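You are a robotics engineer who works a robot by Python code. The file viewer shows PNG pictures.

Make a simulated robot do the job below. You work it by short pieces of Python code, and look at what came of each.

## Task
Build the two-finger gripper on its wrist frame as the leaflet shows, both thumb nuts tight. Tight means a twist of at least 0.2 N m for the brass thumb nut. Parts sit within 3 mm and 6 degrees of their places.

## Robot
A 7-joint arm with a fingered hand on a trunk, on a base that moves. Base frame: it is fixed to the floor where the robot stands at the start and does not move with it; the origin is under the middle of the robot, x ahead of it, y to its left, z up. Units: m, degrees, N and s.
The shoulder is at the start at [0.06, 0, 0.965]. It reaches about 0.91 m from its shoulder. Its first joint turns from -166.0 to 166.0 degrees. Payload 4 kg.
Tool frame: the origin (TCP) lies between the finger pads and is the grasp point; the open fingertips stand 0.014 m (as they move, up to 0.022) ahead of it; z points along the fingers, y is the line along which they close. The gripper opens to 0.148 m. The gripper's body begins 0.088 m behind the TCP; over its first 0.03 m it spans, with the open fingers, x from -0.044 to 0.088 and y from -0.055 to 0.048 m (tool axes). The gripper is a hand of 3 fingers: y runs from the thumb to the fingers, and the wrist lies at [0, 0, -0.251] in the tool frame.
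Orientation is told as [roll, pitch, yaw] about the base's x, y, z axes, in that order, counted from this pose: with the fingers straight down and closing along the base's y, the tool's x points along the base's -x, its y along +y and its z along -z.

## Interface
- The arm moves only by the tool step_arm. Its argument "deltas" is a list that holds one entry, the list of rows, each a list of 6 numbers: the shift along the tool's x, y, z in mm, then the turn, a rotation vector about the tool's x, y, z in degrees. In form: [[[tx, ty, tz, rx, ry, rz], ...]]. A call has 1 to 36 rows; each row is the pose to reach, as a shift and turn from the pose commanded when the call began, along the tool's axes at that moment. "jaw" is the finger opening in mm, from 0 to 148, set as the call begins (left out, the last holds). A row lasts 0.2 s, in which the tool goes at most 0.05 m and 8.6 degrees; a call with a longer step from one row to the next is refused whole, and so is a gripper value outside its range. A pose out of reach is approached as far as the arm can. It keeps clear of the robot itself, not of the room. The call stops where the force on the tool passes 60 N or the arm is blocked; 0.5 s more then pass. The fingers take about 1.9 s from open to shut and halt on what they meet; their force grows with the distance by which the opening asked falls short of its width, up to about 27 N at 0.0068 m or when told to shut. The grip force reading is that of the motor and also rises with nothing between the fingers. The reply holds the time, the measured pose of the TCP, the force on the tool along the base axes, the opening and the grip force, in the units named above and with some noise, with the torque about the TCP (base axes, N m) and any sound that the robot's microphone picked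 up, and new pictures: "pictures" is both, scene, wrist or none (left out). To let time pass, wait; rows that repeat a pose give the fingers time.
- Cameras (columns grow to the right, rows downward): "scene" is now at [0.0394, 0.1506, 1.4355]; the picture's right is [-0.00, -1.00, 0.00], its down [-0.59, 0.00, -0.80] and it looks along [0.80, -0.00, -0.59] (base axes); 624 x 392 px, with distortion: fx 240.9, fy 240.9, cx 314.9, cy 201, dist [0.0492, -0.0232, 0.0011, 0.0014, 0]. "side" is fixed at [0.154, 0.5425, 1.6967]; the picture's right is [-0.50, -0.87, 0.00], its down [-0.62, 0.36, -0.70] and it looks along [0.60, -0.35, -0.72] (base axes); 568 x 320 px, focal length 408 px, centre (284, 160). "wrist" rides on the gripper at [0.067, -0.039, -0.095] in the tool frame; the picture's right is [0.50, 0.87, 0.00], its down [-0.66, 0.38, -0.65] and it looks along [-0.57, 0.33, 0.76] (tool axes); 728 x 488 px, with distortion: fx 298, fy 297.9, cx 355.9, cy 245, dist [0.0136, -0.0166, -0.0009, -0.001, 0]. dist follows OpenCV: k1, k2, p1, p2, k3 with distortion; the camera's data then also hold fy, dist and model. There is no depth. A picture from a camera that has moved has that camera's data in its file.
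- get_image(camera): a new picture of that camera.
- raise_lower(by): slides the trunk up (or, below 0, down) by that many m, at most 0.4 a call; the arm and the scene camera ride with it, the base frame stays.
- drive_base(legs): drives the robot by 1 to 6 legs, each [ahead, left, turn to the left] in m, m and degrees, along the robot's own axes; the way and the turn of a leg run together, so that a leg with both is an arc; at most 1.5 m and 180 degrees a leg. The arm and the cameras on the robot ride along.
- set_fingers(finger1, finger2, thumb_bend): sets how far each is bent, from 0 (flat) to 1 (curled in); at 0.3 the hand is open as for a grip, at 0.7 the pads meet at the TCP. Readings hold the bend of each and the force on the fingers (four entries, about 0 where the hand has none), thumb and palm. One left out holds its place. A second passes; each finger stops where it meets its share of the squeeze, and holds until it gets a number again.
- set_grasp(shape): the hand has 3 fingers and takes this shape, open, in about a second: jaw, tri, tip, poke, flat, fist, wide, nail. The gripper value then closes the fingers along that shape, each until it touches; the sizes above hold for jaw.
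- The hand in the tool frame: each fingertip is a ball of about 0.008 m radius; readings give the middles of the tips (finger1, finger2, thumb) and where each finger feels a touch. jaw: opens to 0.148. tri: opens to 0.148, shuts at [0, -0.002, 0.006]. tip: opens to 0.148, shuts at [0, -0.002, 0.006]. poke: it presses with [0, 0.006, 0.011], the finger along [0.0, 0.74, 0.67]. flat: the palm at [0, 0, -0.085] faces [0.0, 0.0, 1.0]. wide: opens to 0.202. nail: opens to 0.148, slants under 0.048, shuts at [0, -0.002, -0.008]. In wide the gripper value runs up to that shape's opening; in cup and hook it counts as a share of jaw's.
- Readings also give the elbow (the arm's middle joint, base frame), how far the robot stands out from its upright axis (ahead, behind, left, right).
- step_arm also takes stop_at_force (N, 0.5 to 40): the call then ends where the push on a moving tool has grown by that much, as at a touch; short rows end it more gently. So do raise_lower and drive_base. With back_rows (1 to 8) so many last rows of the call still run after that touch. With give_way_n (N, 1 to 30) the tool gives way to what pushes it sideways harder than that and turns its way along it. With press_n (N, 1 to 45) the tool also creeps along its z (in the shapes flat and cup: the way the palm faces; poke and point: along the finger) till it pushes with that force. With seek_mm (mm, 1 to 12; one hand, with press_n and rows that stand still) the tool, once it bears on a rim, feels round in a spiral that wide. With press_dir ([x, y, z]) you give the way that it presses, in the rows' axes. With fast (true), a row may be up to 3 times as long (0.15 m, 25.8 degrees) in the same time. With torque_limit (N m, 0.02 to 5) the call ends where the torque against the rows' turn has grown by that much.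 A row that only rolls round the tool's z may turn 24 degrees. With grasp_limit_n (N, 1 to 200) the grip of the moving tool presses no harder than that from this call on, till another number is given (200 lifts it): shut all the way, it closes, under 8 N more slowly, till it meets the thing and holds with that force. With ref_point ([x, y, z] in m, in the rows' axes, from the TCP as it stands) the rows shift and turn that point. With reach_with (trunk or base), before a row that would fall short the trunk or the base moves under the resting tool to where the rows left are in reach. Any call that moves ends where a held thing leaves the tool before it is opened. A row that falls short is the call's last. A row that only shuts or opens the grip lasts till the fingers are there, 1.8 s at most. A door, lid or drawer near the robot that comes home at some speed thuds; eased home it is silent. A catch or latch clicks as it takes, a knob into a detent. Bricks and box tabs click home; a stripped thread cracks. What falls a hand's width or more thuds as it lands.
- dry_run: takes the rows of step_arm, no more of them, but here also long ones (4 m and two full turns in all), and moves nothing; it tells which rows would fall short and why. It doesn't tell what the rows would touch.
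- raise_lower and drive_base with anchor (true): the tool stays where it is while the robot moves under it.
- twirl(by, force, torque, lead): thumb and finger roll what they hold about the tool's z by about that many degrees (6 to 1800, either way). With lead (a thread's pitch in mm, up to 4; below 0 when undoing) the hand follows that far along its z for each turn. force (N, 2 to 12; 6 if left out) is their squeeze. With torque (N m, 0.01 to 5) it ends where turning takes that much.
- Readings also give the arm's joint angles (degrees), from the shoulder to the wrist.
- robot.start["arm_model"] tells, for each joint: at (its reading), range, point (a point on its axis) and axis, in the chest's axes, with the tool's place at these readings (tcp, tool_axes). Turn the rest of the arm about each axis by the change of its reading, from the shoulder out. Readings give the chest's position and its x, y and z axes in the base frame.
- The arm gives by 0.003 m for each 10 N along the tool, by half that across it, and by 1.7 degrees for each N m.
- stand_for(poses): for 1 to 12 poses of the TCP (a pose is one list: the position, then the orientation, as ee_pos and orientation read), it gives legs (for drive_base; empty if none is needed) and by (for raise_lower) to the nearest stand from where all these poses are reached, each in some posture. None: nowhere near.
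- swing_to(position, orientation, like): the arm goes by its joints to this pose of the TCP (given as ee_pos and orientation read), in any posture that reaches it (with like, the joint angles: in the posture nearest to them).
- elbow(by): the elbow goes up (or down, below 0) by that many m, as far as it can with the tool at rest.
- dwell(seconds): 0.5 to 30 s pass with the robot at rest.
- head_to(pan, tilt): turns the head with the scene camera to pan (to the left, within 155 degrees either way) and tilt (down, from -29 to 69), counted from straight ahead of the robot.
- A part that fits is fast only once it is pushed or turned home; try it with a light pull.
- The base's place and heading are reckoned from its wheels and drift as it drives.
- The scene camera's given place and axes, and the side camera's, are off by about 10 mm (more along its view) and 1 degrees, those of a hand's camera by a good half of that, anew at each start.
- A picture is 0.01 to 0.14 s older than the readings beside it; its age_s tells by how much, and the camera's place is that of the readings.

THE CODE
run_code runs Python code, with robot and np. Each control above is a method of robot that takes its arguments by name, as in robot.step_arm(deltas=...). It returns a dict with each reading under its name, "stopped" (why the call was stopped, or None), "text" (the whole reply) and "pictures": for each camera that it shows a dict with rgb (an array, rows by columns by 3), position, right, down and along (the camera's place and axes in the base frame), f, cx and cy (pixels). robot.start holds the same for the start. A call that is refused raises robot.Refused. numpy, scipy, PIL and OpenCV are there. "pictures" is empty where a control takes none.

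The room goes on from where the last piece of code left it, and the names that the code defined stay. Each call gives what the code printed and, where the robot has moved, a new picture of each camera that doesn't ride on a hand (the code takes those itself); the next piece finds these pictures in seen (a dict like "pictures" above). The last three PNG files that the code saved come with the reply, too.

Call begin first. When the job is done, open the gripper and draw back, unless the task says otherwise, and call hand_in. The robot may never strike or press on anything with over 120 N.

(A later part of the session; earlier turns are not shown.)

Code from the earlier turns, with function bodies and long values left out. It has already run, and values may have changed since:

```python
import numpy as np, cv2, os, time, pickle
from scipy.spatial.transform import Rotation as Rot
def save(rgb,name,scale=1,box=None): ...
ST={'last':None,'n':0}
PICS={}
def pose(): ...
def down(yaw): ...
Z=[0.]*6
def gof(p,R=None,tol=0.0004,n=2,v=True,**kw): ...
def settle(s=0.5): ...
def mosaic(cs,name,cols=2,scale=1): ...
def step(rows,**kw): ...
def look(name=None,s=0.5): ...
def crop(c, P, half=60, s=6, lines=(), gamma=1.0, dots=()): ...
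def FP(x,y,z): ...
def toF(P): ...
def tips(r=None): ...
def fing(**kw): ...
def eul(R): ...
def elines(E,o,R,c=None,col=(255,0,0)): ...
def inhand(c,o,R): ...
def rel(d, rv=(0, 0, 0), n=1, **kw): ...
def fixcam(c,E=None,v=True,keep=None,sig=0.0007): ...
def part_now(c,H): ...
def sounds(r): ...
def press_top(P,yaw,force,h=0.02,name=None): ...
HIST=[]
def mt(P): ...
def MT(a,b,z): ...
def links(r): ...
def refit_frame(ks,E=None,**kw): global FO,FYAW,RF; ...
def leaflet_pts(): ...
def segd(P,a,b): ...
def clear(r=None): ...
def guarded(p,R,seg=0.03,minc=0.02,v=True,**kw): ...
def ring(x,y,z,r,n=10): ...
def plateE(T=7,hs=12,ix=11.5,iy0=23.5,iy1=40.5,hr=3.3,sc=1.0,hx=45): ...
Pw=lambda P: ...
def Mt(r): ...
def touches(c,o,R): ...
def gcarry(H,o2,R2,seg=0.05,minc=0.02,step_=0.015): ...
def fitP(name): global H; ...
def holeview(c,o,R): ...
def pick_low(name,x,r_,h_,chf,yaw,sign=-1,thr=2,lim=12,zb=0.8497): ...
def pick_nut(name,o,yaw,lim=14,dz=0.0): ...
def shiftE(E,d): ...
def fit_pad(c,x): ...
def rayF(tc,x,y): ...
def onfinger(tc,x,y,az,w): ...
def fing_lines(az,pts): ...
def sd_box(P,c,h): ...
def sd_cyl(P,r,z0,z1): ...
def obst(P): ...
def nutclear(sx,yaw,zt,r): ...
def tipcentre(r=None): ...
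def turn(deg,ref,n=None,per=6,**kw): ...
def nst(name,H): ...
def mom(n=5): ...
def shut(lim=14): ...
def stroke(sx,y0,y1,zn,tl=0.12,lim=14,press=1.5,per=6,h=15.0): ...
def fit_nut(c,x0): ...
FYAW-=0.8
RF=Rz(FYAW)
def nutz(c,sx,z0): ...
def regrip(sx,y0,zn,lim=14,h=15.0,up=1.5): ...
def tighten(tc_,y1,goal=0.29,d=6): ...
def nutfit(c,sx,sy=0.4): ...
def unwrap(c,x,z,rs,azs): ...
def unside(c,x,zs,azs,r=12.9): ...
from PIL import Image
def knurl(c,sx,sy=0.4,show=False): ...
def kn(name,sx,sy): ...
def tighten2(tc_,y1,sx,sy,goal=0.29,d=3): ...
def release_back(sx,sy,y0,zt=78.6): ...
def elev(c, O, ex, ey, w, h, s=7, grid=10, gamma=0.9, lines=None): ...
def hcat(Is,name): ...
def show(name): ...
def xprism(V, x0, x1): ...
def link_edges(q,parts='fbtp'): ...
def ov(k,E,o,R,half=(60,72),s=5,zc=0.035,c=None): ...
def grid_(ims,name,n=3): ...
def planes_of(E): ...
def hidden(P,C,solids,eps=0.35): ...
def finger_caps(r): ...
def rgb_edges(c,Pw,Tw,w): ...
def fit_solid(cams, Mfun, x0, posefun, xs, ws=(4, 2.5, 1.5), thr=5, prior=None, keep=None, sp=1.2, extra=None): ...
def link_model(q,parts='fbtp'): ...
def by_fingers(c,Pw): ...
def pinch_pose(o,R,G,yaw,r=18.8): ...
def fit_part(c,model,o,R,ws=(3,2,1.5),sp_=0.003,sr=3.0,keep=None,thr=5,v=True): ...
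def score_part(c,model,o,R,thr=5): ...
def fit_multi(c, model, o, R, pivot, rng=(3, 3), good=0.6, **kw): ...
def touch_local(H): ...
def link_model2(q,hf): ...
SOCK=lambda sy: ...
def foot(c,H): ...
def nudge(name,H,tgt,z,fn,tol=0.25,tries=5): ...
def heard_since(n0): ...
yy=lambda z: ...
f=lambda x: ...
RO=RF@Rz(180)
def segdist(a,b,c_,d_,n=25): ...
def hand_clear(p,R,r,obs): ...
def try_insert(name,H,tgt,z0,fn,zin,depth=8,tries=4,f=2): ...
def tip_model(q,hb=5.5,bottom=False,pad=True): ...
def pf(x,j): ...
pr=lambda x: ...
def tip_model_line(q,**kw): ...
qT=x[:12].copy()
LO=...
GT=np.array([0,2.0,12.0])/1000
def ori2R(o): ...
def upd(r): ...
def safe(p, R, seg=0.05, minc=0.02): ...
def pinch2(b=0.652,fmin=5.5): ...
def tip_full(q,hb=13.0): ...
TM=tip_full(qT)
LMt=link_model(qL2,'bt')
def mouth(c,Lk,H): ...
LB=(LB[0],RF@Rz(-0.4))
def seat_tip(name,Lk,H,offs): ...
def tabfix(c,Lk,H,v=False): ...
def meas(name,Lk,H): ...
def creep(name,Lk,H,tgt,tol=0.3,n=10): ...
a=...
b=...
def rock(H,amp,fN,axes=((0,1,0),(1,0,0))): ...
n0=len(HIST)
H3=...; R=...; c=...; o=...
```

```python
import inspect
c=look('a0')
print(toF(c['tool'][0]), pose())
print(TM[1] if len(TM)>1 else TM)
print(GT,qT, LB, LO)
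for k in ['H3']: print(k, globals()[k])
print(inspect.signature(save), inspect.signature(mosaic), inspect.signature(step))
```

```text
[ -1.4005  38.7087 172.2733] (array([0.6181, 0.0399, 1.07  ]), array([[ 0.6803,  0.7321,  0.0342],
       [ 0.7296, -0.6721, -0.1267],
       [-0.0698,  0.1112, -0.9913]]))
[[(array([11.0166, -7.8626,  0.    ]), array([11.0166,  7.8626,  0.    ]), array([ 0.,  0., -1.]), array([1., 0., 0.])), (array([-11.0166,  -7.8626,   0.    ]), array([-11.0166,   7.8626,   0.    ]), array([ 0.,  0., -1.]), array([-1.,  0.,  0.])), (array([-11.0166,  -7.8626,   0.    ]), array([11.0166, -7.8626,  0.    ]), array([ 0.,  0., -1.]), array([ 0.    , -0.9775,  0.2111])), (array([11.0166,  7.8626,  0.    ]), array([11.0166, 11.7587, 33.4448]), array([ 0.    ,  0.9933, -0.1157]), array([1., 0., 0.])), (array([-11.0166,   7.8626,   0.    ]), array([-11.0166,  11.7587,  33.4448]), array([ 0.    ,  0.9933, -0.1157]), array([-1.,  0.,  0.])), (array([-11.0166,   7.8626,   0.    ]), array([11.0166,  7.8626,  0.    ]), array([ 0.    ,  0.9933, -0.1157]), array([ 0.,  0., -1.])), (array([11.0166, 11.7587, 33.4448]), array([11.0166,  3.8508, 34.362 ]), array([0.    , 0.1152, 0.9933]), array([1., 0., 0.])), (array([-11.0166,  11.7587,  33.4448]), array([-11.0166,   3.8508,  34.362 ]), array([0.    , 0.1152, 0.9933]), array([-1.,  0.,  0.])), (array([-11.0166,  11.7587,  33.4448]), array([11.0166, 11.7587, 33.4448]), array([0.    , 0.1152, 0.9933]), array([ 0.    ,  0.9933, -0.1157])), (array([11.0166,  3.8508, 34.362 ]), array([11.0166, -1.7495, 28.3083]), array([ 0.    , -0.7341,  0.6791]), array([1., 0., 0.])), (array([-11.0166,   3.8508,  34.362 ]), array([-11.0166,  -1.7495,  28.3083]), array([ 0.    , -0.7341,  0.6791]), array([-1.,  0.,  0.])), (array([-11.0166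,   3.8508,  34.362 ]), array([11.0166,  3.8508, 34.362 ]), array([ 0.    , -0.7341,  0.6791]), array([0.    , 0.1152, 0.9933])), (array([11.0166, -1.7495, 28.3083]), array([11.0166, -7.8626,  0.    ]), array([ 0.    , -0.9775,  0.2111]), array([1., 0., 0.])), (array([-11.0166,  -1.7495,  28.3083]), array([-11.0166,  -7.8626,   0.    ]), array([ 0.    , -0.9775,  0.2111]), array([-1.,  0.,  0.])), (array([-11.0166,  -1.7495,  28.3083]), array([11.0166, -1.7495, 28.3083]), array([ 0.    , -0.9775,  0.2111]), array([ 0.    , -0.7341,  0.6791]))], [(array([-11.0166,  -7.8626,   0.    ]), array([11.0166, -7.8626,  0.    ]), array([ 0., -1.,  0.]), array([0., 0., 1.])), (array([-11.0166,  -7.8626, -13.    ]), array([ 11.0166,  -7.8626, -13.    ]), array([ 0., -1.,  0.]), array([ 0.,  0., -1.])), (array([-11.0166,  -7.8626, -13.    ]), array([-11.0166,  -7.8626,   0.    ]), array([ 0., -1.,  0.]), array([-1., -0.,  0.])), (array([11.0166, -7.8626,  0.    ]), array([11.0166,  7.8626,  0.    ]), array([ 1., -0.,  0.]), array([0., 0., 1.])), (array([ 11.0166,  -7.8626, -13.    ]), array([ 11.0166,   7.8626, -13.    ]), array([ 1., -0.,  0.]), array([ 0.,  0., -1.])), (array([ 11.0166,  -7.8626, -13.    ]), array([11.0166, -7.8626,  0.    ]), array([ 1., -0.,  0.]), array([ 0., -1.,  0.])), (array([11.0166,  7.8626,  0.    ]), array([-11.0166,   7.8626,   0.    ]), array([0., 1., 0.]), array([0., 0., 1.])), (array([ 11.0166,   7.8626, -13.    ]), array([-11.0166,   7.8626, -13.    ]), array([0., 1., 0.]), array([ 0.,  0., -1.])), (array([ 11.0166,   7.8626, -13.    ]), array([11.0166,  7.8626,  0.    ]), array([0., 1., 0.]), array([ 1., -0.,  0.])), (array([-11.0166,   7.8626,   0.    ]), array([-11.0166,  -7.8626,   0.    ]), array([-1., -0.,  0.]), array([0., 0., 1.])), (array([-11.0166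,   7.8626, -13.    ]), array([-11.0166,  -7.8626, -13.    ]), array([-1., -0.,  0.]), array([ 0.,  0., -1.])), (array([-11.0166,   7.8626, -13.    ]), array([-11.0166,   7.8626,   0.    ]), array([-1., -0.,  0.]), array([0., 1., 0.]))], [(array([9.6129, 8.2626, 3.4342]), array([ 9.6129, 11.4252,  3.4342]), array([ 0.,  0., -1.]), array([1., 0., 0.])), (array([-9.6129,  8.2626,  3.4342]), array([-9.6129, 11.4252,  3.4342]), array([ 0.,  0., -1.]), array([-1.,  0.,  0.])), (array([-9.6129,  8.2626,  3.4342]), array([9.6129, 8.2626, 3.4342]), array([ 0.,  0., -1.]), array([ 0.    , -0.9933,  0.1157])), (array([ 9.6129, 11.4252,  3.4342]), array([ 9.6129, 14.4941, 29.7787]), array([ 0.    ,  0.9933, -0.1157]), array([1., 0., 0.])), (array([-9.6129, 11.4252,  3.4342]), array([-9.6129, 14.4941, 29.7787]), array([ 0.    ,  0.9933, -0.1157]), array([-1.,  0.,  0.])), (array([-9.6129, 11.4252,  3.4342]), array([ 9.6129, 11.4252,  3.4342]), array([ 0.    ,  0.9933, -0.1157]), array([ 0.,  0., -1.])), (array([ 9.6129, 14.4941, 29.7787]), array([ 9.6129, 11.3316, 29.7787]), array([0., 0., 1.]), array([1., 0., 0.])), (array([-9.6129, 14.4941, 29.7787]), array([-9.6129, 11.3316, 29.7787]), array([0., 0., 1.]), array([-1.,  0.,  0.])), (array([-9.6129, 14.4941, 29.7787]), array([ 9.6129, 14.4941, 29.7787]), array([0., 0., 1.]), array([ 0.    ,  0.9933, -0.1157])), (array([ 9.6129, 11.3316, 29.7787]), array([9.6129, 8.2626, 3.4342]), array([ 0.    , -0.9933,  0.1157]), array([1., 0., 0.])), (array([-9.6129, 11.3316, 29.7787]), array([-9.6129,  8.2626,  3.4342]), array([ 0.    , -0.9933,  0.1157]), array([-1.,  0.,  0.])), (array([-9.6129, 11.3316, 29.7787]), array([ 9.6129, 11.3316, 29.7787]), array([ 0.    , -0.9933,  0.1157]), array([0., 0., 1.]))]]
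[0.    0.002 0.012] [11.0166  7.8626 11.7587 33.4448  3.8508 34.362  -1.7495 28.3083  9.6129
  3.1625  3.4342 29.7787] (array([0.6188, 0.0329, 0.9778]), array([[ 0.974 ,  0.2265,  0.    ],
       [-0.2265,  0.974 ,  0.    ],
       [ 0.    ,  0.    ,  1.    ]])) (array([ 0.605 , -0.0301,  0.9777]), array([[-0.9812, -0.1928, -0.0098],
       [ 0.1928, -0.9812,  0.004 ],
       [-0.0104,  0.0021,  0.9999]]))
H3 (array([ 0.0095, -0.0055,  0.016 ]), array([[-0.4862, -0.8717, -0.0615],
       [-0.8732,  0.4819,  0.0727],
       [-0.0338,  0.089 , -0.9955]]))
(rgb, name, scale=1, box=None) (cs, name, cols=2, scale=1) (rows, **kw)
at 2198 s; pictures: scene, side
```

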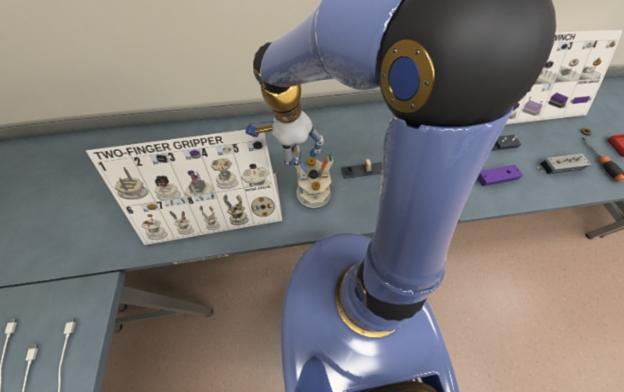

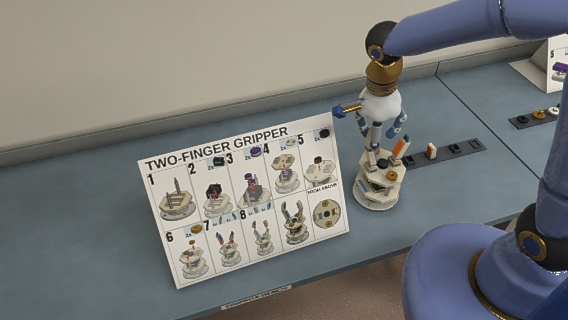

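```python
save(c['rgb'],'a0.png',scale=2)
print(pose()[0],ST['last']['mean force'])
im=crop(c,FP(0,47,150),half=70,s=6)[0]; save(im,'a1.png')
```

```text
[0.6181 0.0399 1.07  ] [0.08, 0.44, 0.38]
at 2198 s; pictures: a0.png, a1.png
```

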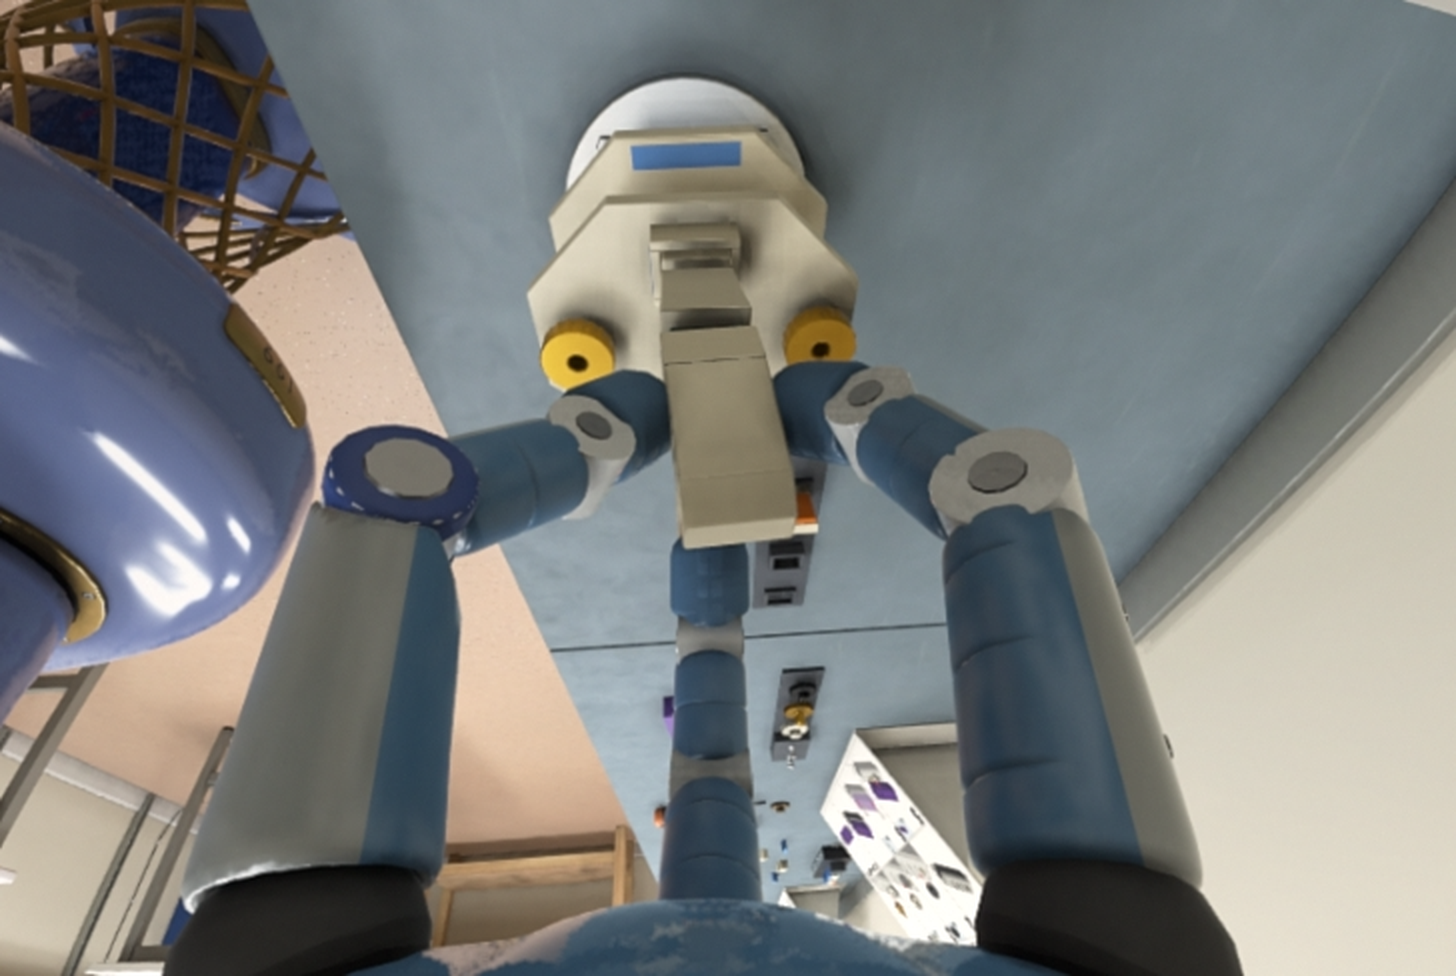

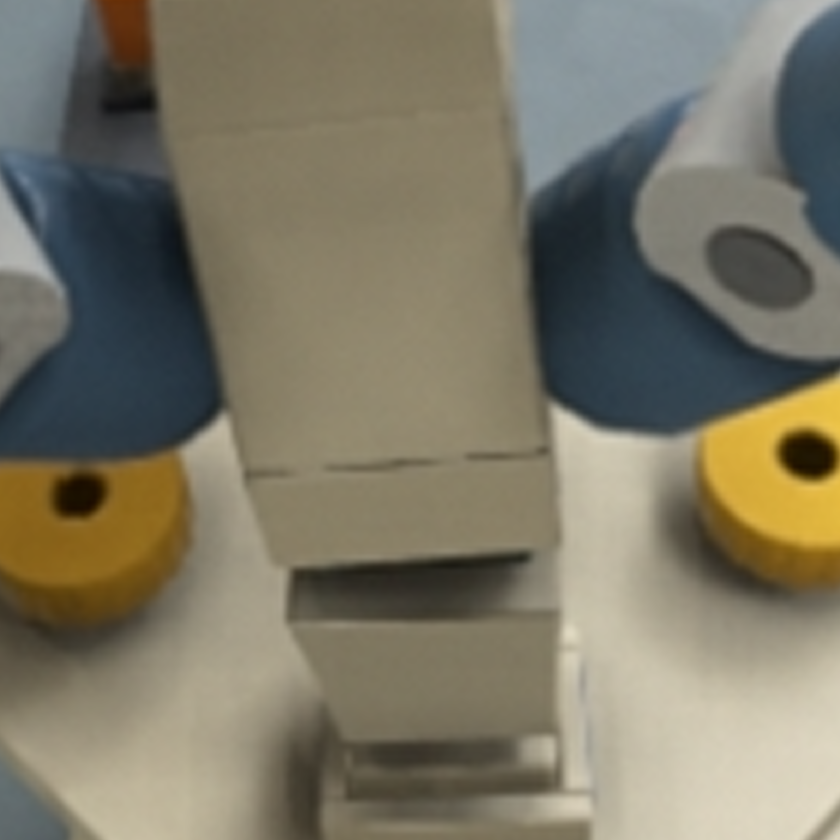

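```python
n0=len(HIST)
fing(finger1=0.61,thumb_bend=0.61)
c=look('a1'); 
fing(finger1=0.57,thumb_bend=0.57)
c2=look('a2')
mosaic([c,c2],'a0.png')
print(ST['last']['mean force'],ST['last']['finger forces'])
```

```text
{'finger1': 0.61, 'thumb_bend': 0.61} [0.61, 0.56, 0.61] (r24.7 a33 z6.5) (r33.0 a150 z6.6) (r23.9 a-88 z5.3) [0.0, 0.1, 0.0, 0.0, 0.1, 0.0] 0.0274 0.0 None
{'finger1': 0.57, 'thumb_bend': 0.57} [0.56, 0.56, 0.56] (r33.8 a31 z6.4) (r33.0 a150 z6.6) (r34.2 a-91 z6.3) [0.0, 0.0, 0.1, 0.0, 0.1, 0.0] 0.0433 0.0 None
[-0.04, 0.26, 0.0] [0.1, 0.1, 0.0, 0.0, 0.0, 0.0]
at 2201 s; pictures: scene, side, a0.png
```

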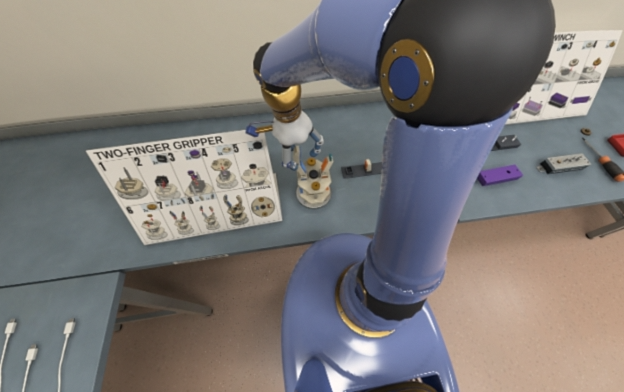

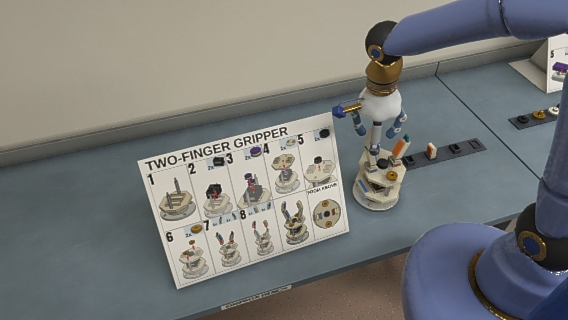

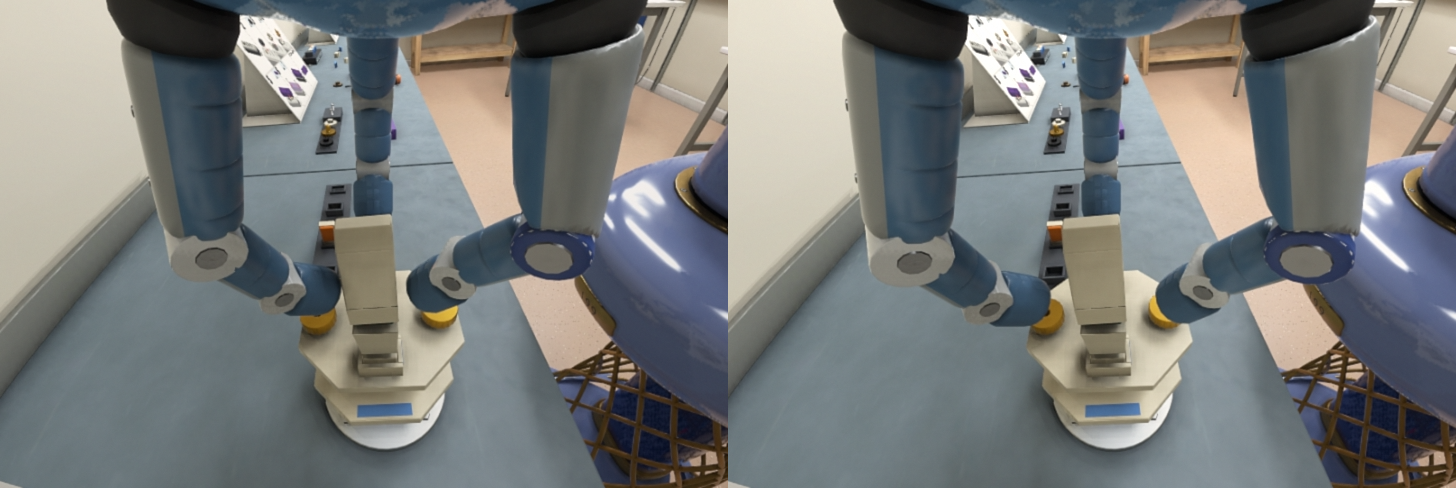

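```python
r=rel([0,0,55],n=5,stop_at_force=4); print(r['stopped'],toF(np.array(r['ee_pos'])))
cA=look('a3')
safe(FP(0,40,230),down(-133))
cB=look('a4')
safe(FP(-50,30,230),down(-90))
cC=look('a5')
safe(FP(-65,40,215),down(-42))
cD=look('a6')
mosaic([cA,cB,cC,cD],'a0.png')
print(clear())
```

```text
None [ -2.7838  39.001  226.577 ]
(np.float64(0.09914120426103507), 'f1')
at 2213 s; pictures: scene, side, a0.png
```

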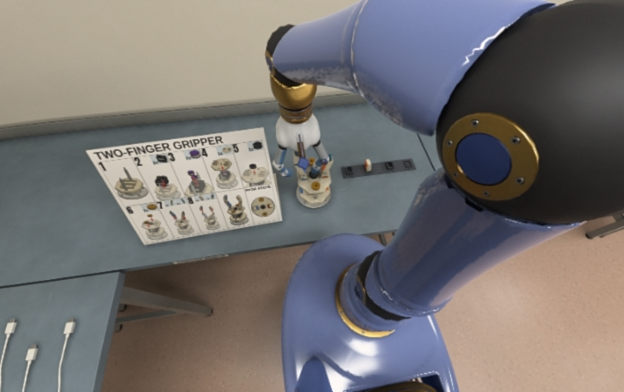

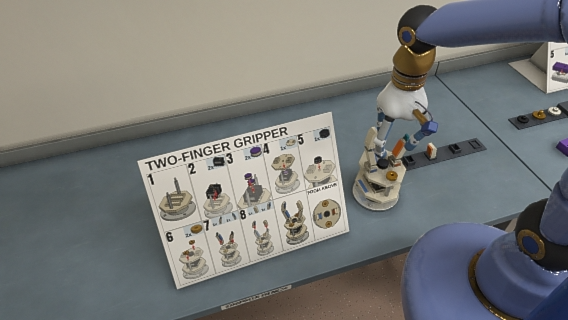

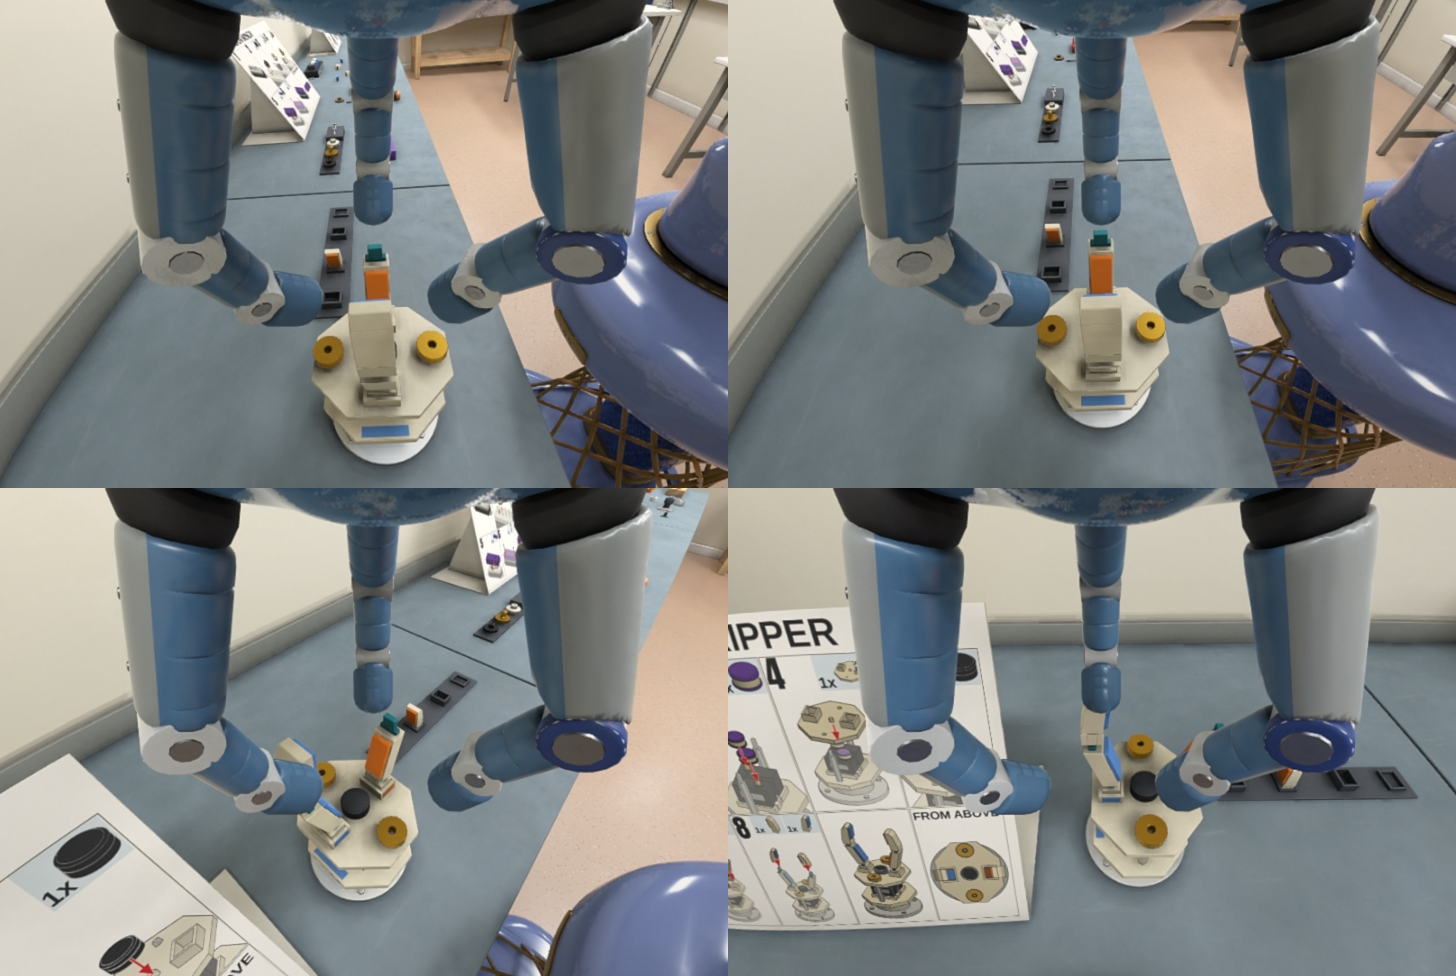

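```python
safe(FP(-68,47,180),down(-42))
cE=fixcam(look('a7'))
save(crop(cE,FP(0,45,150),half=50,s=9)[0],'a1.png')
```

```text
fixcam [ 0.13 -0.83  0.11] 158 0.16
at 2215 s; pictures: scene, side, a1.png
```

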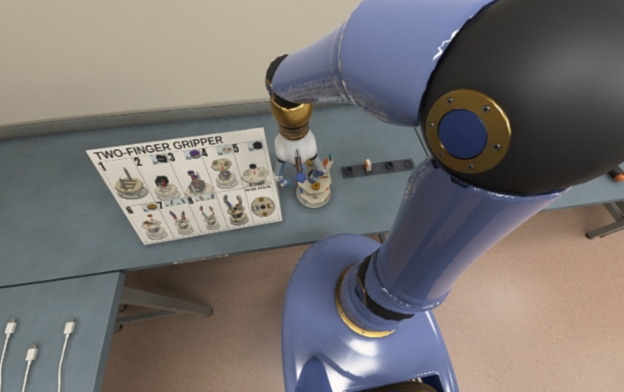

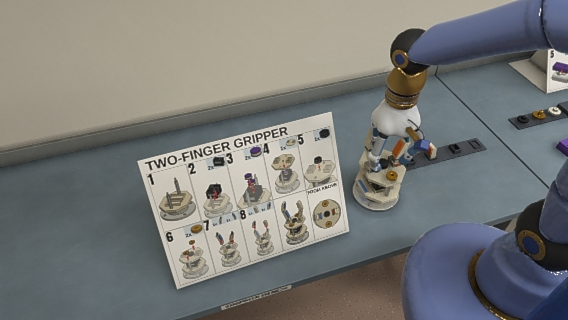

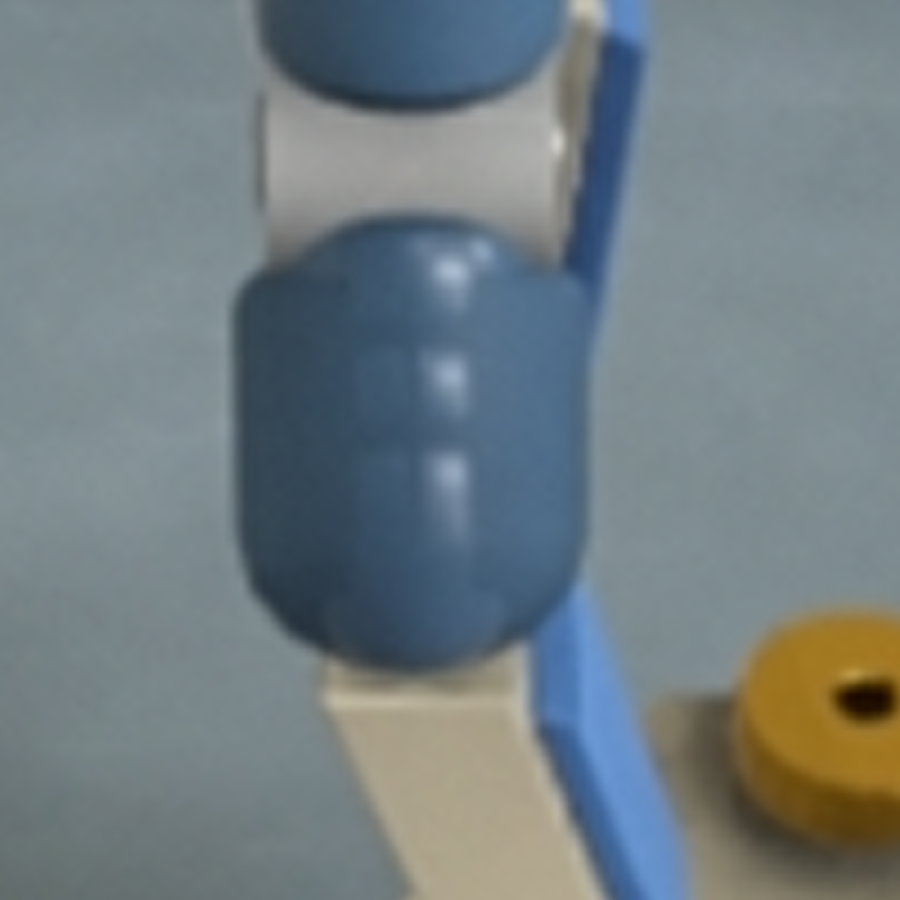

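```python
safe(FP(-68,20,180),down(-42))
cE=fixcam(look('a7'))
save(crop(cE,FP(0,45,155),half=55,s=8)[0],'a1.png')
im=elev(cE,FP(-11,47,155),-RF[:,1],np.array([0,0,1.]),60,90,s=10)
print(type(im))
hcat([im],'a2.png')
```

```text
fixcam [-5.23  0.05  4.17] 166 0.283
<class 'PIL.Image.Image'>
at 2216 s; pictures: scene, side, a1.png, a2.png
```

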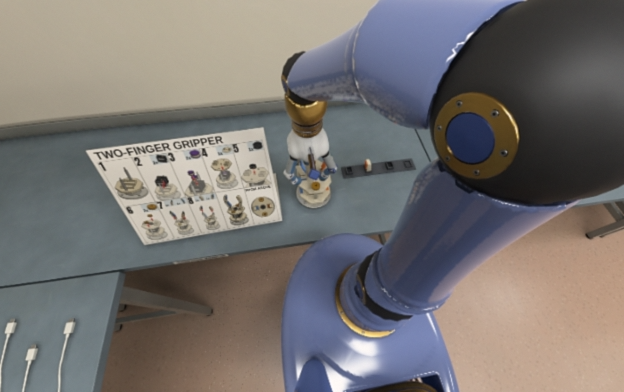

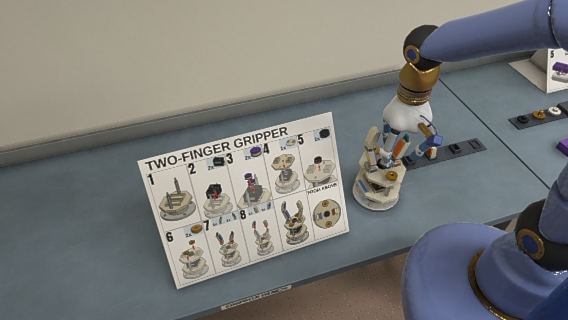

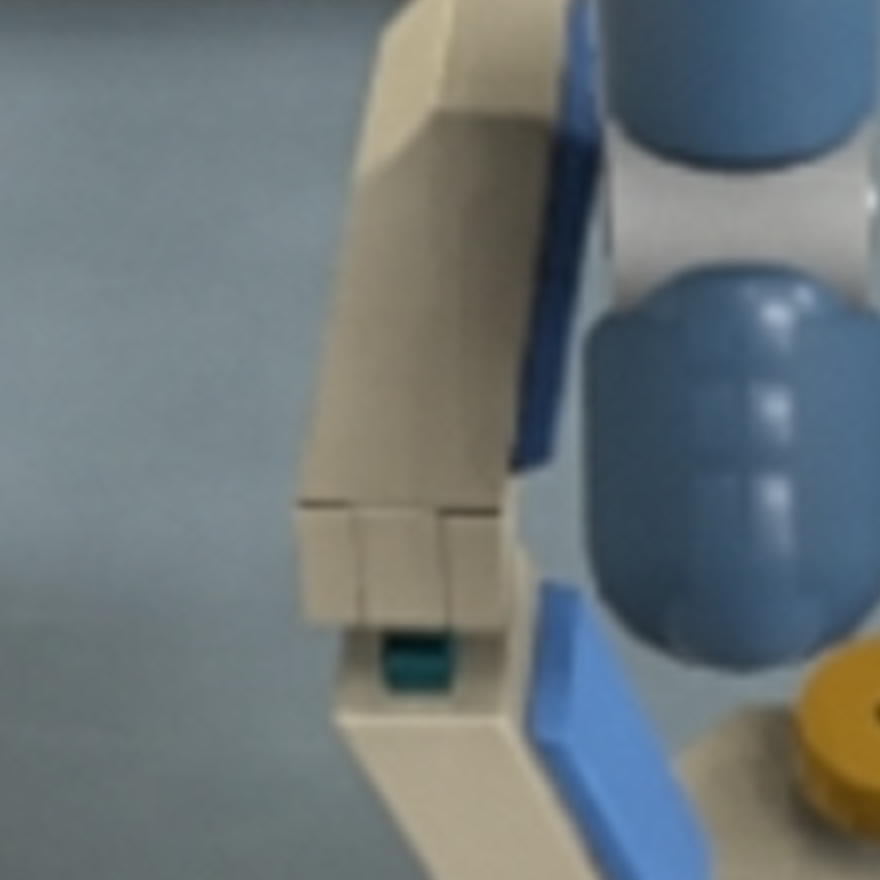

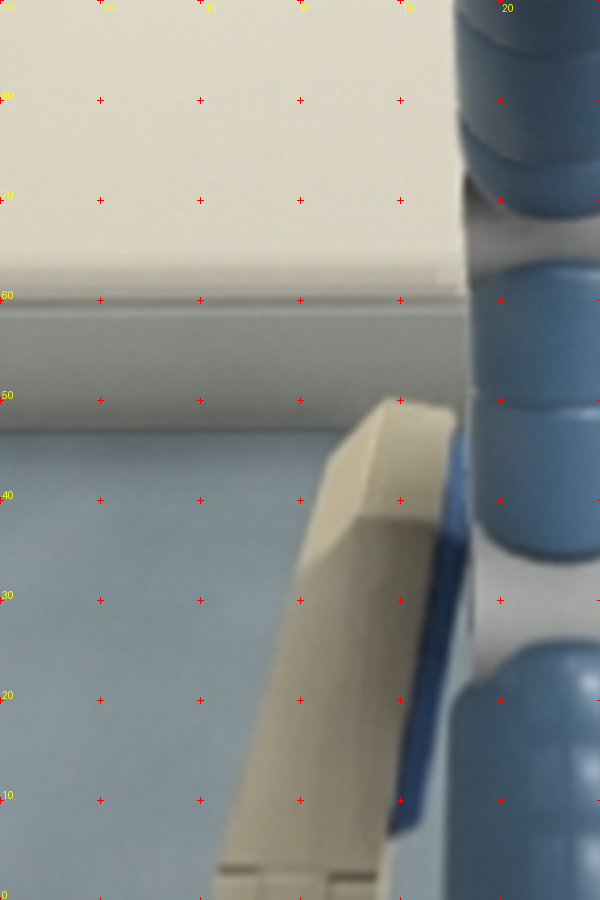

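```python
cE=look('a7')
ims=[elev(cE,FP(-11,47,120),-RF[:,1],np.array([0,0,1.]),50,80,s=12,grid=5)]
ims.append(elev(cE,FP(-5.5,47,120),-RF[:,1],np.array([0,0,1.]),50,80,s=12,grid=5))
hcat(ims,'a2.png')
print(LMt[1] if len(LMt)<4 else len(LMt))
```

```text
[[(array([-11. ,  -8.1,   0. ]), array([11. , -8.1,  0. ]), array([ 0., -1.,  0.]), array([0., 0., 1.])), (array([-11. ,  -8.1, -14. ]), array([ 11. ,  -8.1, -14. ]), array([ 0., -1.,  0.]), array([ 0.,  0., -1.])), (array([-11. ,  -8.1, -14. ]), array([-11. ,  -8.1,   0. ]), array([ 0., -1.,  0.]), array([-1., -0.,  0.])), (array([11. , -8.1,  0. ]), array([11. ,  8.1,  0. ]), array([ 1., -0.,  0.]), array([0., 0., 1.])), (array([ 11. ,  -8.1, -14. ]), array([ 11. ,   8.1, -14. ]), array([ 1., -0.,  0.]), array([ 0.,  0., -1.])), (array([ 11. ,  -8.1, -14. ]), array([11. , -8.1,  0. ]), array([ 1., -0.,  0.]), array([ 0., -1.,  0.])), (array([11. ,  8.1,  0. ]), array([-11. ,   8.1,   0. ]), array([0., 1., 0.]), array([0., 0., 1.])), (array([ 11. ,   8.1, -14. ]), array([-11. ,   8.1, -14. ]), array([0., 1., 0.]), array([ 0.,  0., -1.])), (array([ 11. ,   8.1, -14. ]), array([11. ,  8.1,  0. ]), array([0., 1., 0.]), array([ 1., -0.,  0.])), (array([-11. ,   8.1,   0. ]), array([-11. ,  -8.1,   0. ]), array([-1., -0.,  0.]), array([0., 0., 1.])), (array([-11. ,   8.1, -14. ]), array([-11. ,  -8.1, -14. ]), array([-1., -0.,  0.]), array([ 0.,  0., -1.])), (array([-11. ,   8.1, -14. ]), array([-11. ,   8.1,   0. ]), array([-1., -0.,  0.]), array([0., 1., 0.]))], [(array([10.9, -7.5,  7.8]), array([10.9,  7.5,  7.8]), array([ 0.,  0., -1.]), array([1., 0., 0.])), (array([-10.9,  -7.5,   7.8]), array([-10.9,   7.5,   7.8]), array([ 0.,  0., -1.]), array([-1.,  0.,  0.])), (array([-10.9,  -7.5,   7.8]), array([10.9, -7.5,  7.8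]), array([ 0.,  0., -1.]), array([ 0.    , -0.954 ,  0.2999])), (array([10.9,  7.5,  7.8]), array([10.9, 22.4, 55.2]), array([ 0.    ,  0.954 , -0.2999]), array([1., 0., 0.])), (array([-10.9,   7.5,   7.8]), array([-10.9,  22.4,  55.2]), array([ 0.    ,  0.954 , -0.2999]), array([-1.,  0.,  0.])), (array([-10.9,   7.5,   7.8]), array([10.9,  7.5,  7.8]), array([ 0.    ,  0.954 , -0.2999]), array([ 0.,  0., -1.])), (array([10.9, 22.4, 55.2]), array([10.9,  7.4, 55.2]), array([0., 0., 1.]), array([1., 0., 0.])), (array([-10.9,  22.4,  55.2]), array([-10.9,   7.4,  55.2]), array([0., 0., 1.]), array([-1.,  0.,  0.])), (array([-10.9,  22.4,  55.2]), array([10.9, 22.4, 55.2]), array([0., 0., 1.]), array([ 0.    ,  0.954 , -0.2999])), (array([10.9,  7.4, 55.2]), array([10.9, -7.5,  7.8]), array([ 0.    , -0.954 ,  0.2999]), array([1., 0., 0.])), (array([-10.9,   7.4,  55.2]), array([-10.9,  -7.5,   7.8]), array([ 0.    , -0.954 ,  0.2999]), array([-1.,  0.,  0.])), (array([-10.9,   7.4,  55.2]), array([10.9,  7.4, 55.2]), array([ 0.    , -0.954 ,  0.2999]), array([0., 0., 1.]))], [(array([-5.85, 12.35, 71.  ]), array([ 5.85, 12.35, 71.  ]), array([ 0., -1.,  0.]), array([0., 0., 1.])), (array([-5.85, 12.35, 55.2 ]), array([ 5.85, 12.35, 55.2 ]), array([ 0., -1.,  0.]), array([ 0.,  0., -1.])), (array([-5.85, 12.35, 55.2 ]), array([-5.85, 12.35, 71.  ]), array([ 0., -1.,  0.]), array([-1., -0.,  0.])), (array([ 5.85, 12.35, 71.  ]), array([ 5.85, 17.45, 71.  ]), array([ 1., -0.,  0.]), array([0., 0., 1.])), (array([ 5.85, 12.35, 55.2 ]), array([ 5.85, 17.45, 55.2 ]), array([ 1., -0.,  0.]), array([ 0.,  0., -1.])), (array([ 5.85, 12.35, 55.2 ]), array([ 5.85, 12.35, 71.  ]), array([ 1., -0.,  0.]), array([ 0., -1.,  0.])), (array([ 5.85, 17.45, 71.  ]), array([-5.85, 17.45, 71.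  ]), array([0., 1., 0.]), array([0., 0., 1.])), (array([ 5.85, 17.45, 55.2 ]), array([-5.85, 17.45, 55.2 ]), array([0., 1., 0.]), array([ 0.,  0., -1.])), (array([ 5.85, 17.45, 55.2 ]), array([ 5.85, 17.45, 71.  ]), array([0., 1., 0.]), array([ 1., -0.,  0.])), (array([-5.85, 17.45, 71.  ]), array([-5.85, 12.35, 71.  ]), array([-1., -0.,  0.]), array([0., 0., 1.])), (array([-5.85, 17.45, 55.2 ]), array([-5.85, 12.35, 55.2 ]), array([-1., -0.,  0.]), array([ 0.,  0., -1.])), (array([-5.85, 17.45, 55.2 ]), array([-5.85, 17.45, 71.  ]), array([-1., -0.,  0.]), array([0., 1., 0.]))], [(array([-8.6 , 12.35, 59.2 ]), array([ 8.6 , 12.35, 59.2 ]), array([ 0., -1.,  0.]), array([0., 0., 1.])), (array([-8.6 , 12.35, 55.2 ]), array([ 8.6 , 12.35, 55.2 ]), array([ 0., -1.,  0.]), array([ 0.,  0., -1.])), (array([-8.6 , 12.35, 55.2 ]), array([-8.6 , 12.35, 59.2 ]), array([ 0., -1.,  0.]), array([-1., -0.,  0.])), (array([ 8.6 , 12.35, 59.2 ]), array([ 8.6 , 17.45, 59.2 ]), array([ 1., -0.,  0.]), array([0., 0., 1.])), (array([ 8.6 , 12.35, 55.2 ]), array([ 8.6 , 17.45, 55.2 ]), array([ 1., -0.,  0.]), array([ 0.,  0., -1.])), (array([ 8.6 , 12.35, 55.2 ]), array([ 8.6 , 12.35, 59.2 ]), array([ 1., -0.,  0.]), array([ 0., -1.,  0.])), (array([ 8.6 , 17.45, 59.2 ]), array([-8.6 , 17.45, 59.2 ]), array([0., 1., 0.]), array([0., 0., 1.])), (array([ 8.6 , 17.45, 55.2 ]), array([-8.6 , 17.45, 55.2 ]), array([0., 1., 0.]), array([ 0.,  0., -1.])), (array([ 8.6 , 17.45, 55.2 ]), array([ 8.6 , 17.45, 59.2 ]), array([0., 1., 0.]), array([ 1., -0.,  0.])), (array([-8.6 , 17.45, 59.2 ]), array([-8.6 , 12.35, 59.2 ]), array([-1., -0.,  0.]), array([0., 0., 1.])), (array([-8.6 , 17.45, 55.2 ]), array([-8.6 , 12.35, 55.2 ]), array([-1., -0.,  0.]), array([ 0.,  0., -1.])), (array([-8.6 , 17.45, 55.2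 ]), array([-8.6 , 17.45, 59.2 ]), array([-1., -0.,  0.]), array([0., 1., 0.]))], [(array([ 9.    , -8.5511, 14.    ]), array([ 9.    , -5.5511, 14.    ]), array([ 0.,  0., -1.]), array([1., 0., 0.])), (array([-9.    , -8.5511, 14.    ]), array([-9.    , -5.5511, 14.    ]), array([ 0.,  0., -1.]), array([-1.,  0.,  0.])), (array([-9.    , -8.5511, 14.    ]), array([ 9.    , -8.5511, 14.    ]), array([ 0.,  0., -1.]), array([ 0.    , -0.954 ,  0.2999])), (array([ 9.    , -5.5511, 14.    ]), array([ 9.    ,  6.0797, 51.    ]), array([ 0.    ,  0.954 , -0.2999]), array([1., 0., 0.])), (array([-9.    , -5.5511, 14.    ]), array([-9.    ,  6.0797, 51.    ]), array([ 0.    ,  0.954 , -0.2999]), array([-1.,  0.,  0.])), (array([-9.    , -5.5511, 14.    ]), array([ 9.    , -5.5511, 14.    ]), array([ 0.    ,  0.954 , -0.2999]), array([ 0.,  0., -1.])), (array([ 9.    ,  6.0797, 51.    ]), array([ 9.    ,  3.0797, 51.    ]), array([0., 0., 1.]), array([1., 0., 0.])), (array([-9.    ,  6.0797, 51.    ]), array([-9.    ,  3.0797, 51.    ]), array([0., 0., 1.]), array([-1.,  0.,  0.])), (array([-9.    ,  6.0797, 51.    ]), array([ 9.    ,  6.0797, 51.    ]), array([0., 0., 1.]), array([ 0.    ,  0.954 , -0.2999])), (array([ 9.    ,  3.0797, 51.    ]), array([ 9.    , -8.5511, 14.    ]), array([ 0.    , -0.954 ,  0.2999]), array([1., 0., 0.])), (array([-9.    ,  3.0797, 51.    ]), array([-9.    , -8.5511, 14.    ]), array([ 0.    , -0.954 ,  0.2999]), array([-1.,  0.,  0.])), (array([-9.    ,  3.0797, 51.    ]), array([ 9.    ,  3.0797, 51.    ]), array([ 0.    , -0.954 ,  0.2999]), array([0., 0., 1.]))], [(array([-8.6, -3. ,  7.8]), array([ 8.6, -3. ,  7.8]), array([ 0., -1.,  0.]), array([0., 0., 1.])), (array([-8.6, -3. ,  0. ]), array([ 8.6, -3. ,  0. ]), array([ 0., -1.,  0.]),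 array([ 0.,  0., -1.])), (array([-8.6, -3. ,  0. ]), array([-8.6, -3. ,  7.8]), array([ 0., -1.,  0.]), array([-1., -0.,  0.])), (array([ 8.6, -3. ,  7.8]), array([8.6, 3. , 7.8]), array([ 1., -0.,  0.]), array([0., 0., 1.])), (array([ 8.6, -3. ,  0. ]), array([8.6, 3. , 0. ]), array([ 1., -0.,  0.]), array([ 0.,  0., -1.])), (array([ 8.6, -3. ,  0. ]), array([ 8.6, -3. ,  7.8]), array([ 1., -0.,  0.]), array([ 0., -1.,  0.])), (array([8.6, 3. , 7.8]), array([-8.6,  3. ,  7.8]), array([0., 1., 0.]), array([0., 0., 1.])), (array([8.6, 3. , 0. ]), array([-8.6,  3. ,  0. ]), array([0., 1., 0.]), array([ 0.,  0., -1.])), (array([8.6, 3. , 0. ]), array([8.6, 3. , 7.8]), array([0., 1., 0.]), array([ 1., -0.,  0.])), (array([-8.6,  3. ,  7.8]), array([-8.6, -3. ,  7.8]), array([-1., -0.,  0.]), array([0., 0., 1.])), (array([-8.6,  3. ,  0. ]), array([-8.6, -3. ,  0. ]), array([-1., -0.,  0.]), array([ 0.,  0., -1.])), (array([-8.6,  3. ,  0. ]), array([-8.6,  3. ,  7.8]), array([-1., -0.,  0.]), array([0., 1., 0.]))]]
at 2217 s; pictures: scene, side, a2.png
```

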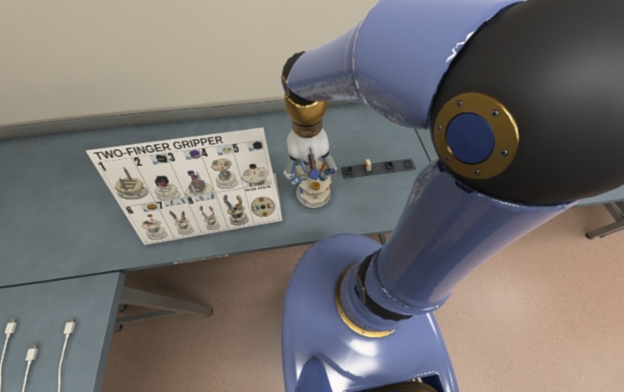

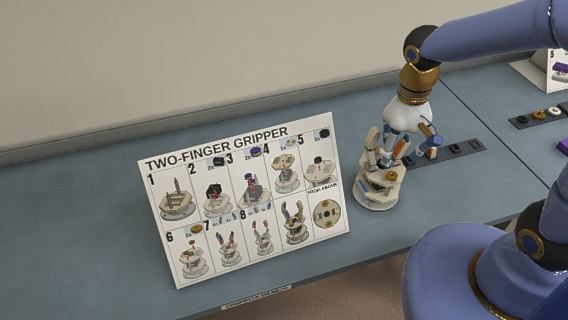

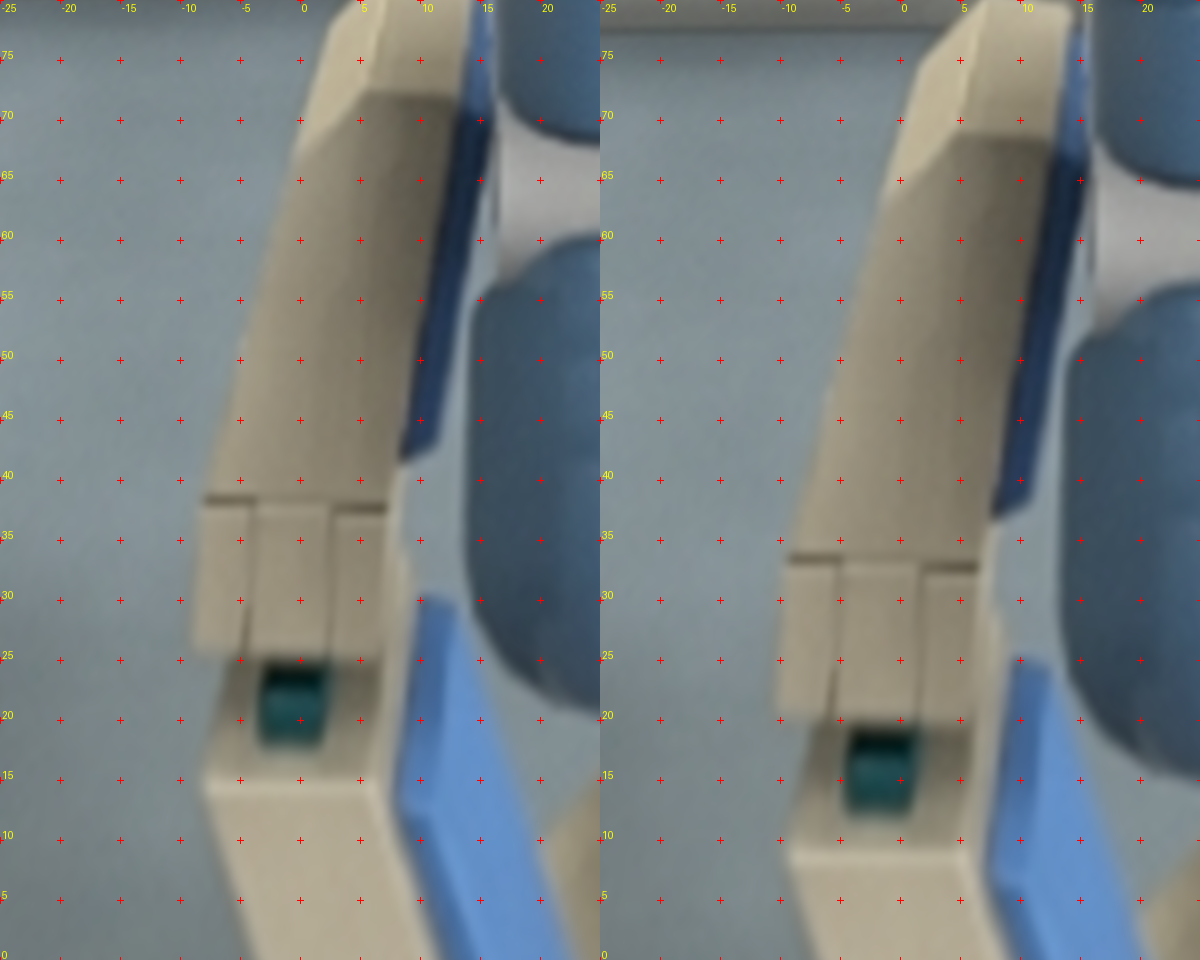

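```python
o0=FP(0,47.0,158.5); R0_=RO@Rot.from_euler('x',-2.5,degrees=True).as_matrix()
for cc in (cE,cB,cD):
    res=fit_part(cc,TM,o0,R0_)
    o,R=res[0],res[1]
    print(toF(o).round(2),Rot.from_matrix(RO.T@R).as_euler('xyz',degrees=True).round(1),'top',toF(o+R@np.array([0,7.8,33.9])/1000).round(2))
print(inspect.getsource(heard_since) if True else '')
```

```text
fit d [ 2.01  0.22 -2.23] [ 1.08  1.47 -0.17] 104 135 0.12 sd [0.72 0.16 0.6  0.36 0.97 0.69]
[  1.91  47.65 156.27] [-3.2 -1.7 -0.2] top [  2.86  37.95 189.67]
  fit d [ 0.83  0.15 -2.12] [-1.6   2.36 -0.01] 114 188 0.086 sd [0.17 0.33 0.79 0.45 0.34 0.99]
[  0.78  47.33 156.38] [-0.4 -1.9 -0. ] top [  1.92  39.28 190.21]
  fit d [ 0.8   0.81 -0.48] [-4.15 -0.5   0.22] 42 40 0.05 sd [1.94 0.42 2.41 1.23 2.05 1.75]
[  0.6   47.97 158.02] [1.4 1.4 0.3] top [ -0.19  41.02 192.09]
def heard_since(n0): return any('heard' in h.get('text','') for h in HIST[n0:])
at 2217 s; pictures: none, as the robot has not moved
```

```python
safe(FP(-68,20,232),down(-42))
safe(FP(-10,30,232),down(FYAW))
r=step([Z]*3,jaw=0); settle(0.5); print(tips(),ST['last']['finger forces'],ST['last']['shape'])
gof(FP(1.2,36.5,214),down(FYAW))
c=look('a0'); c=fixcam(c)
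print(toF(c['tool'][0]))
mosaic([c],'a0.png',cols=1,scale=2)
```

```text
(r6.5 a41 z5.9) (r6.7 a148 z5.6) (r5.1 a-82 z6.7) [0.0, 0.0, 0.0, 0.1, 0.0, 0.0] tip
gof time_s=2225.1 ee_pos=[0.6214, 0.0373, 1.1104] orientation=[0.3, -0.1, -12.9] ft_force=[0.8, 0.1, 0.2] moment=[0.03, -0.03, -0.02] grip_width=0.0 grip_force=20.0 stopped=None
  fixcam [-0.03 -0.53  0.69] 180 0.117
[  2.4132  36.2702 214.4743]
at 2226 s; pictures: scene, side, a0.png
```

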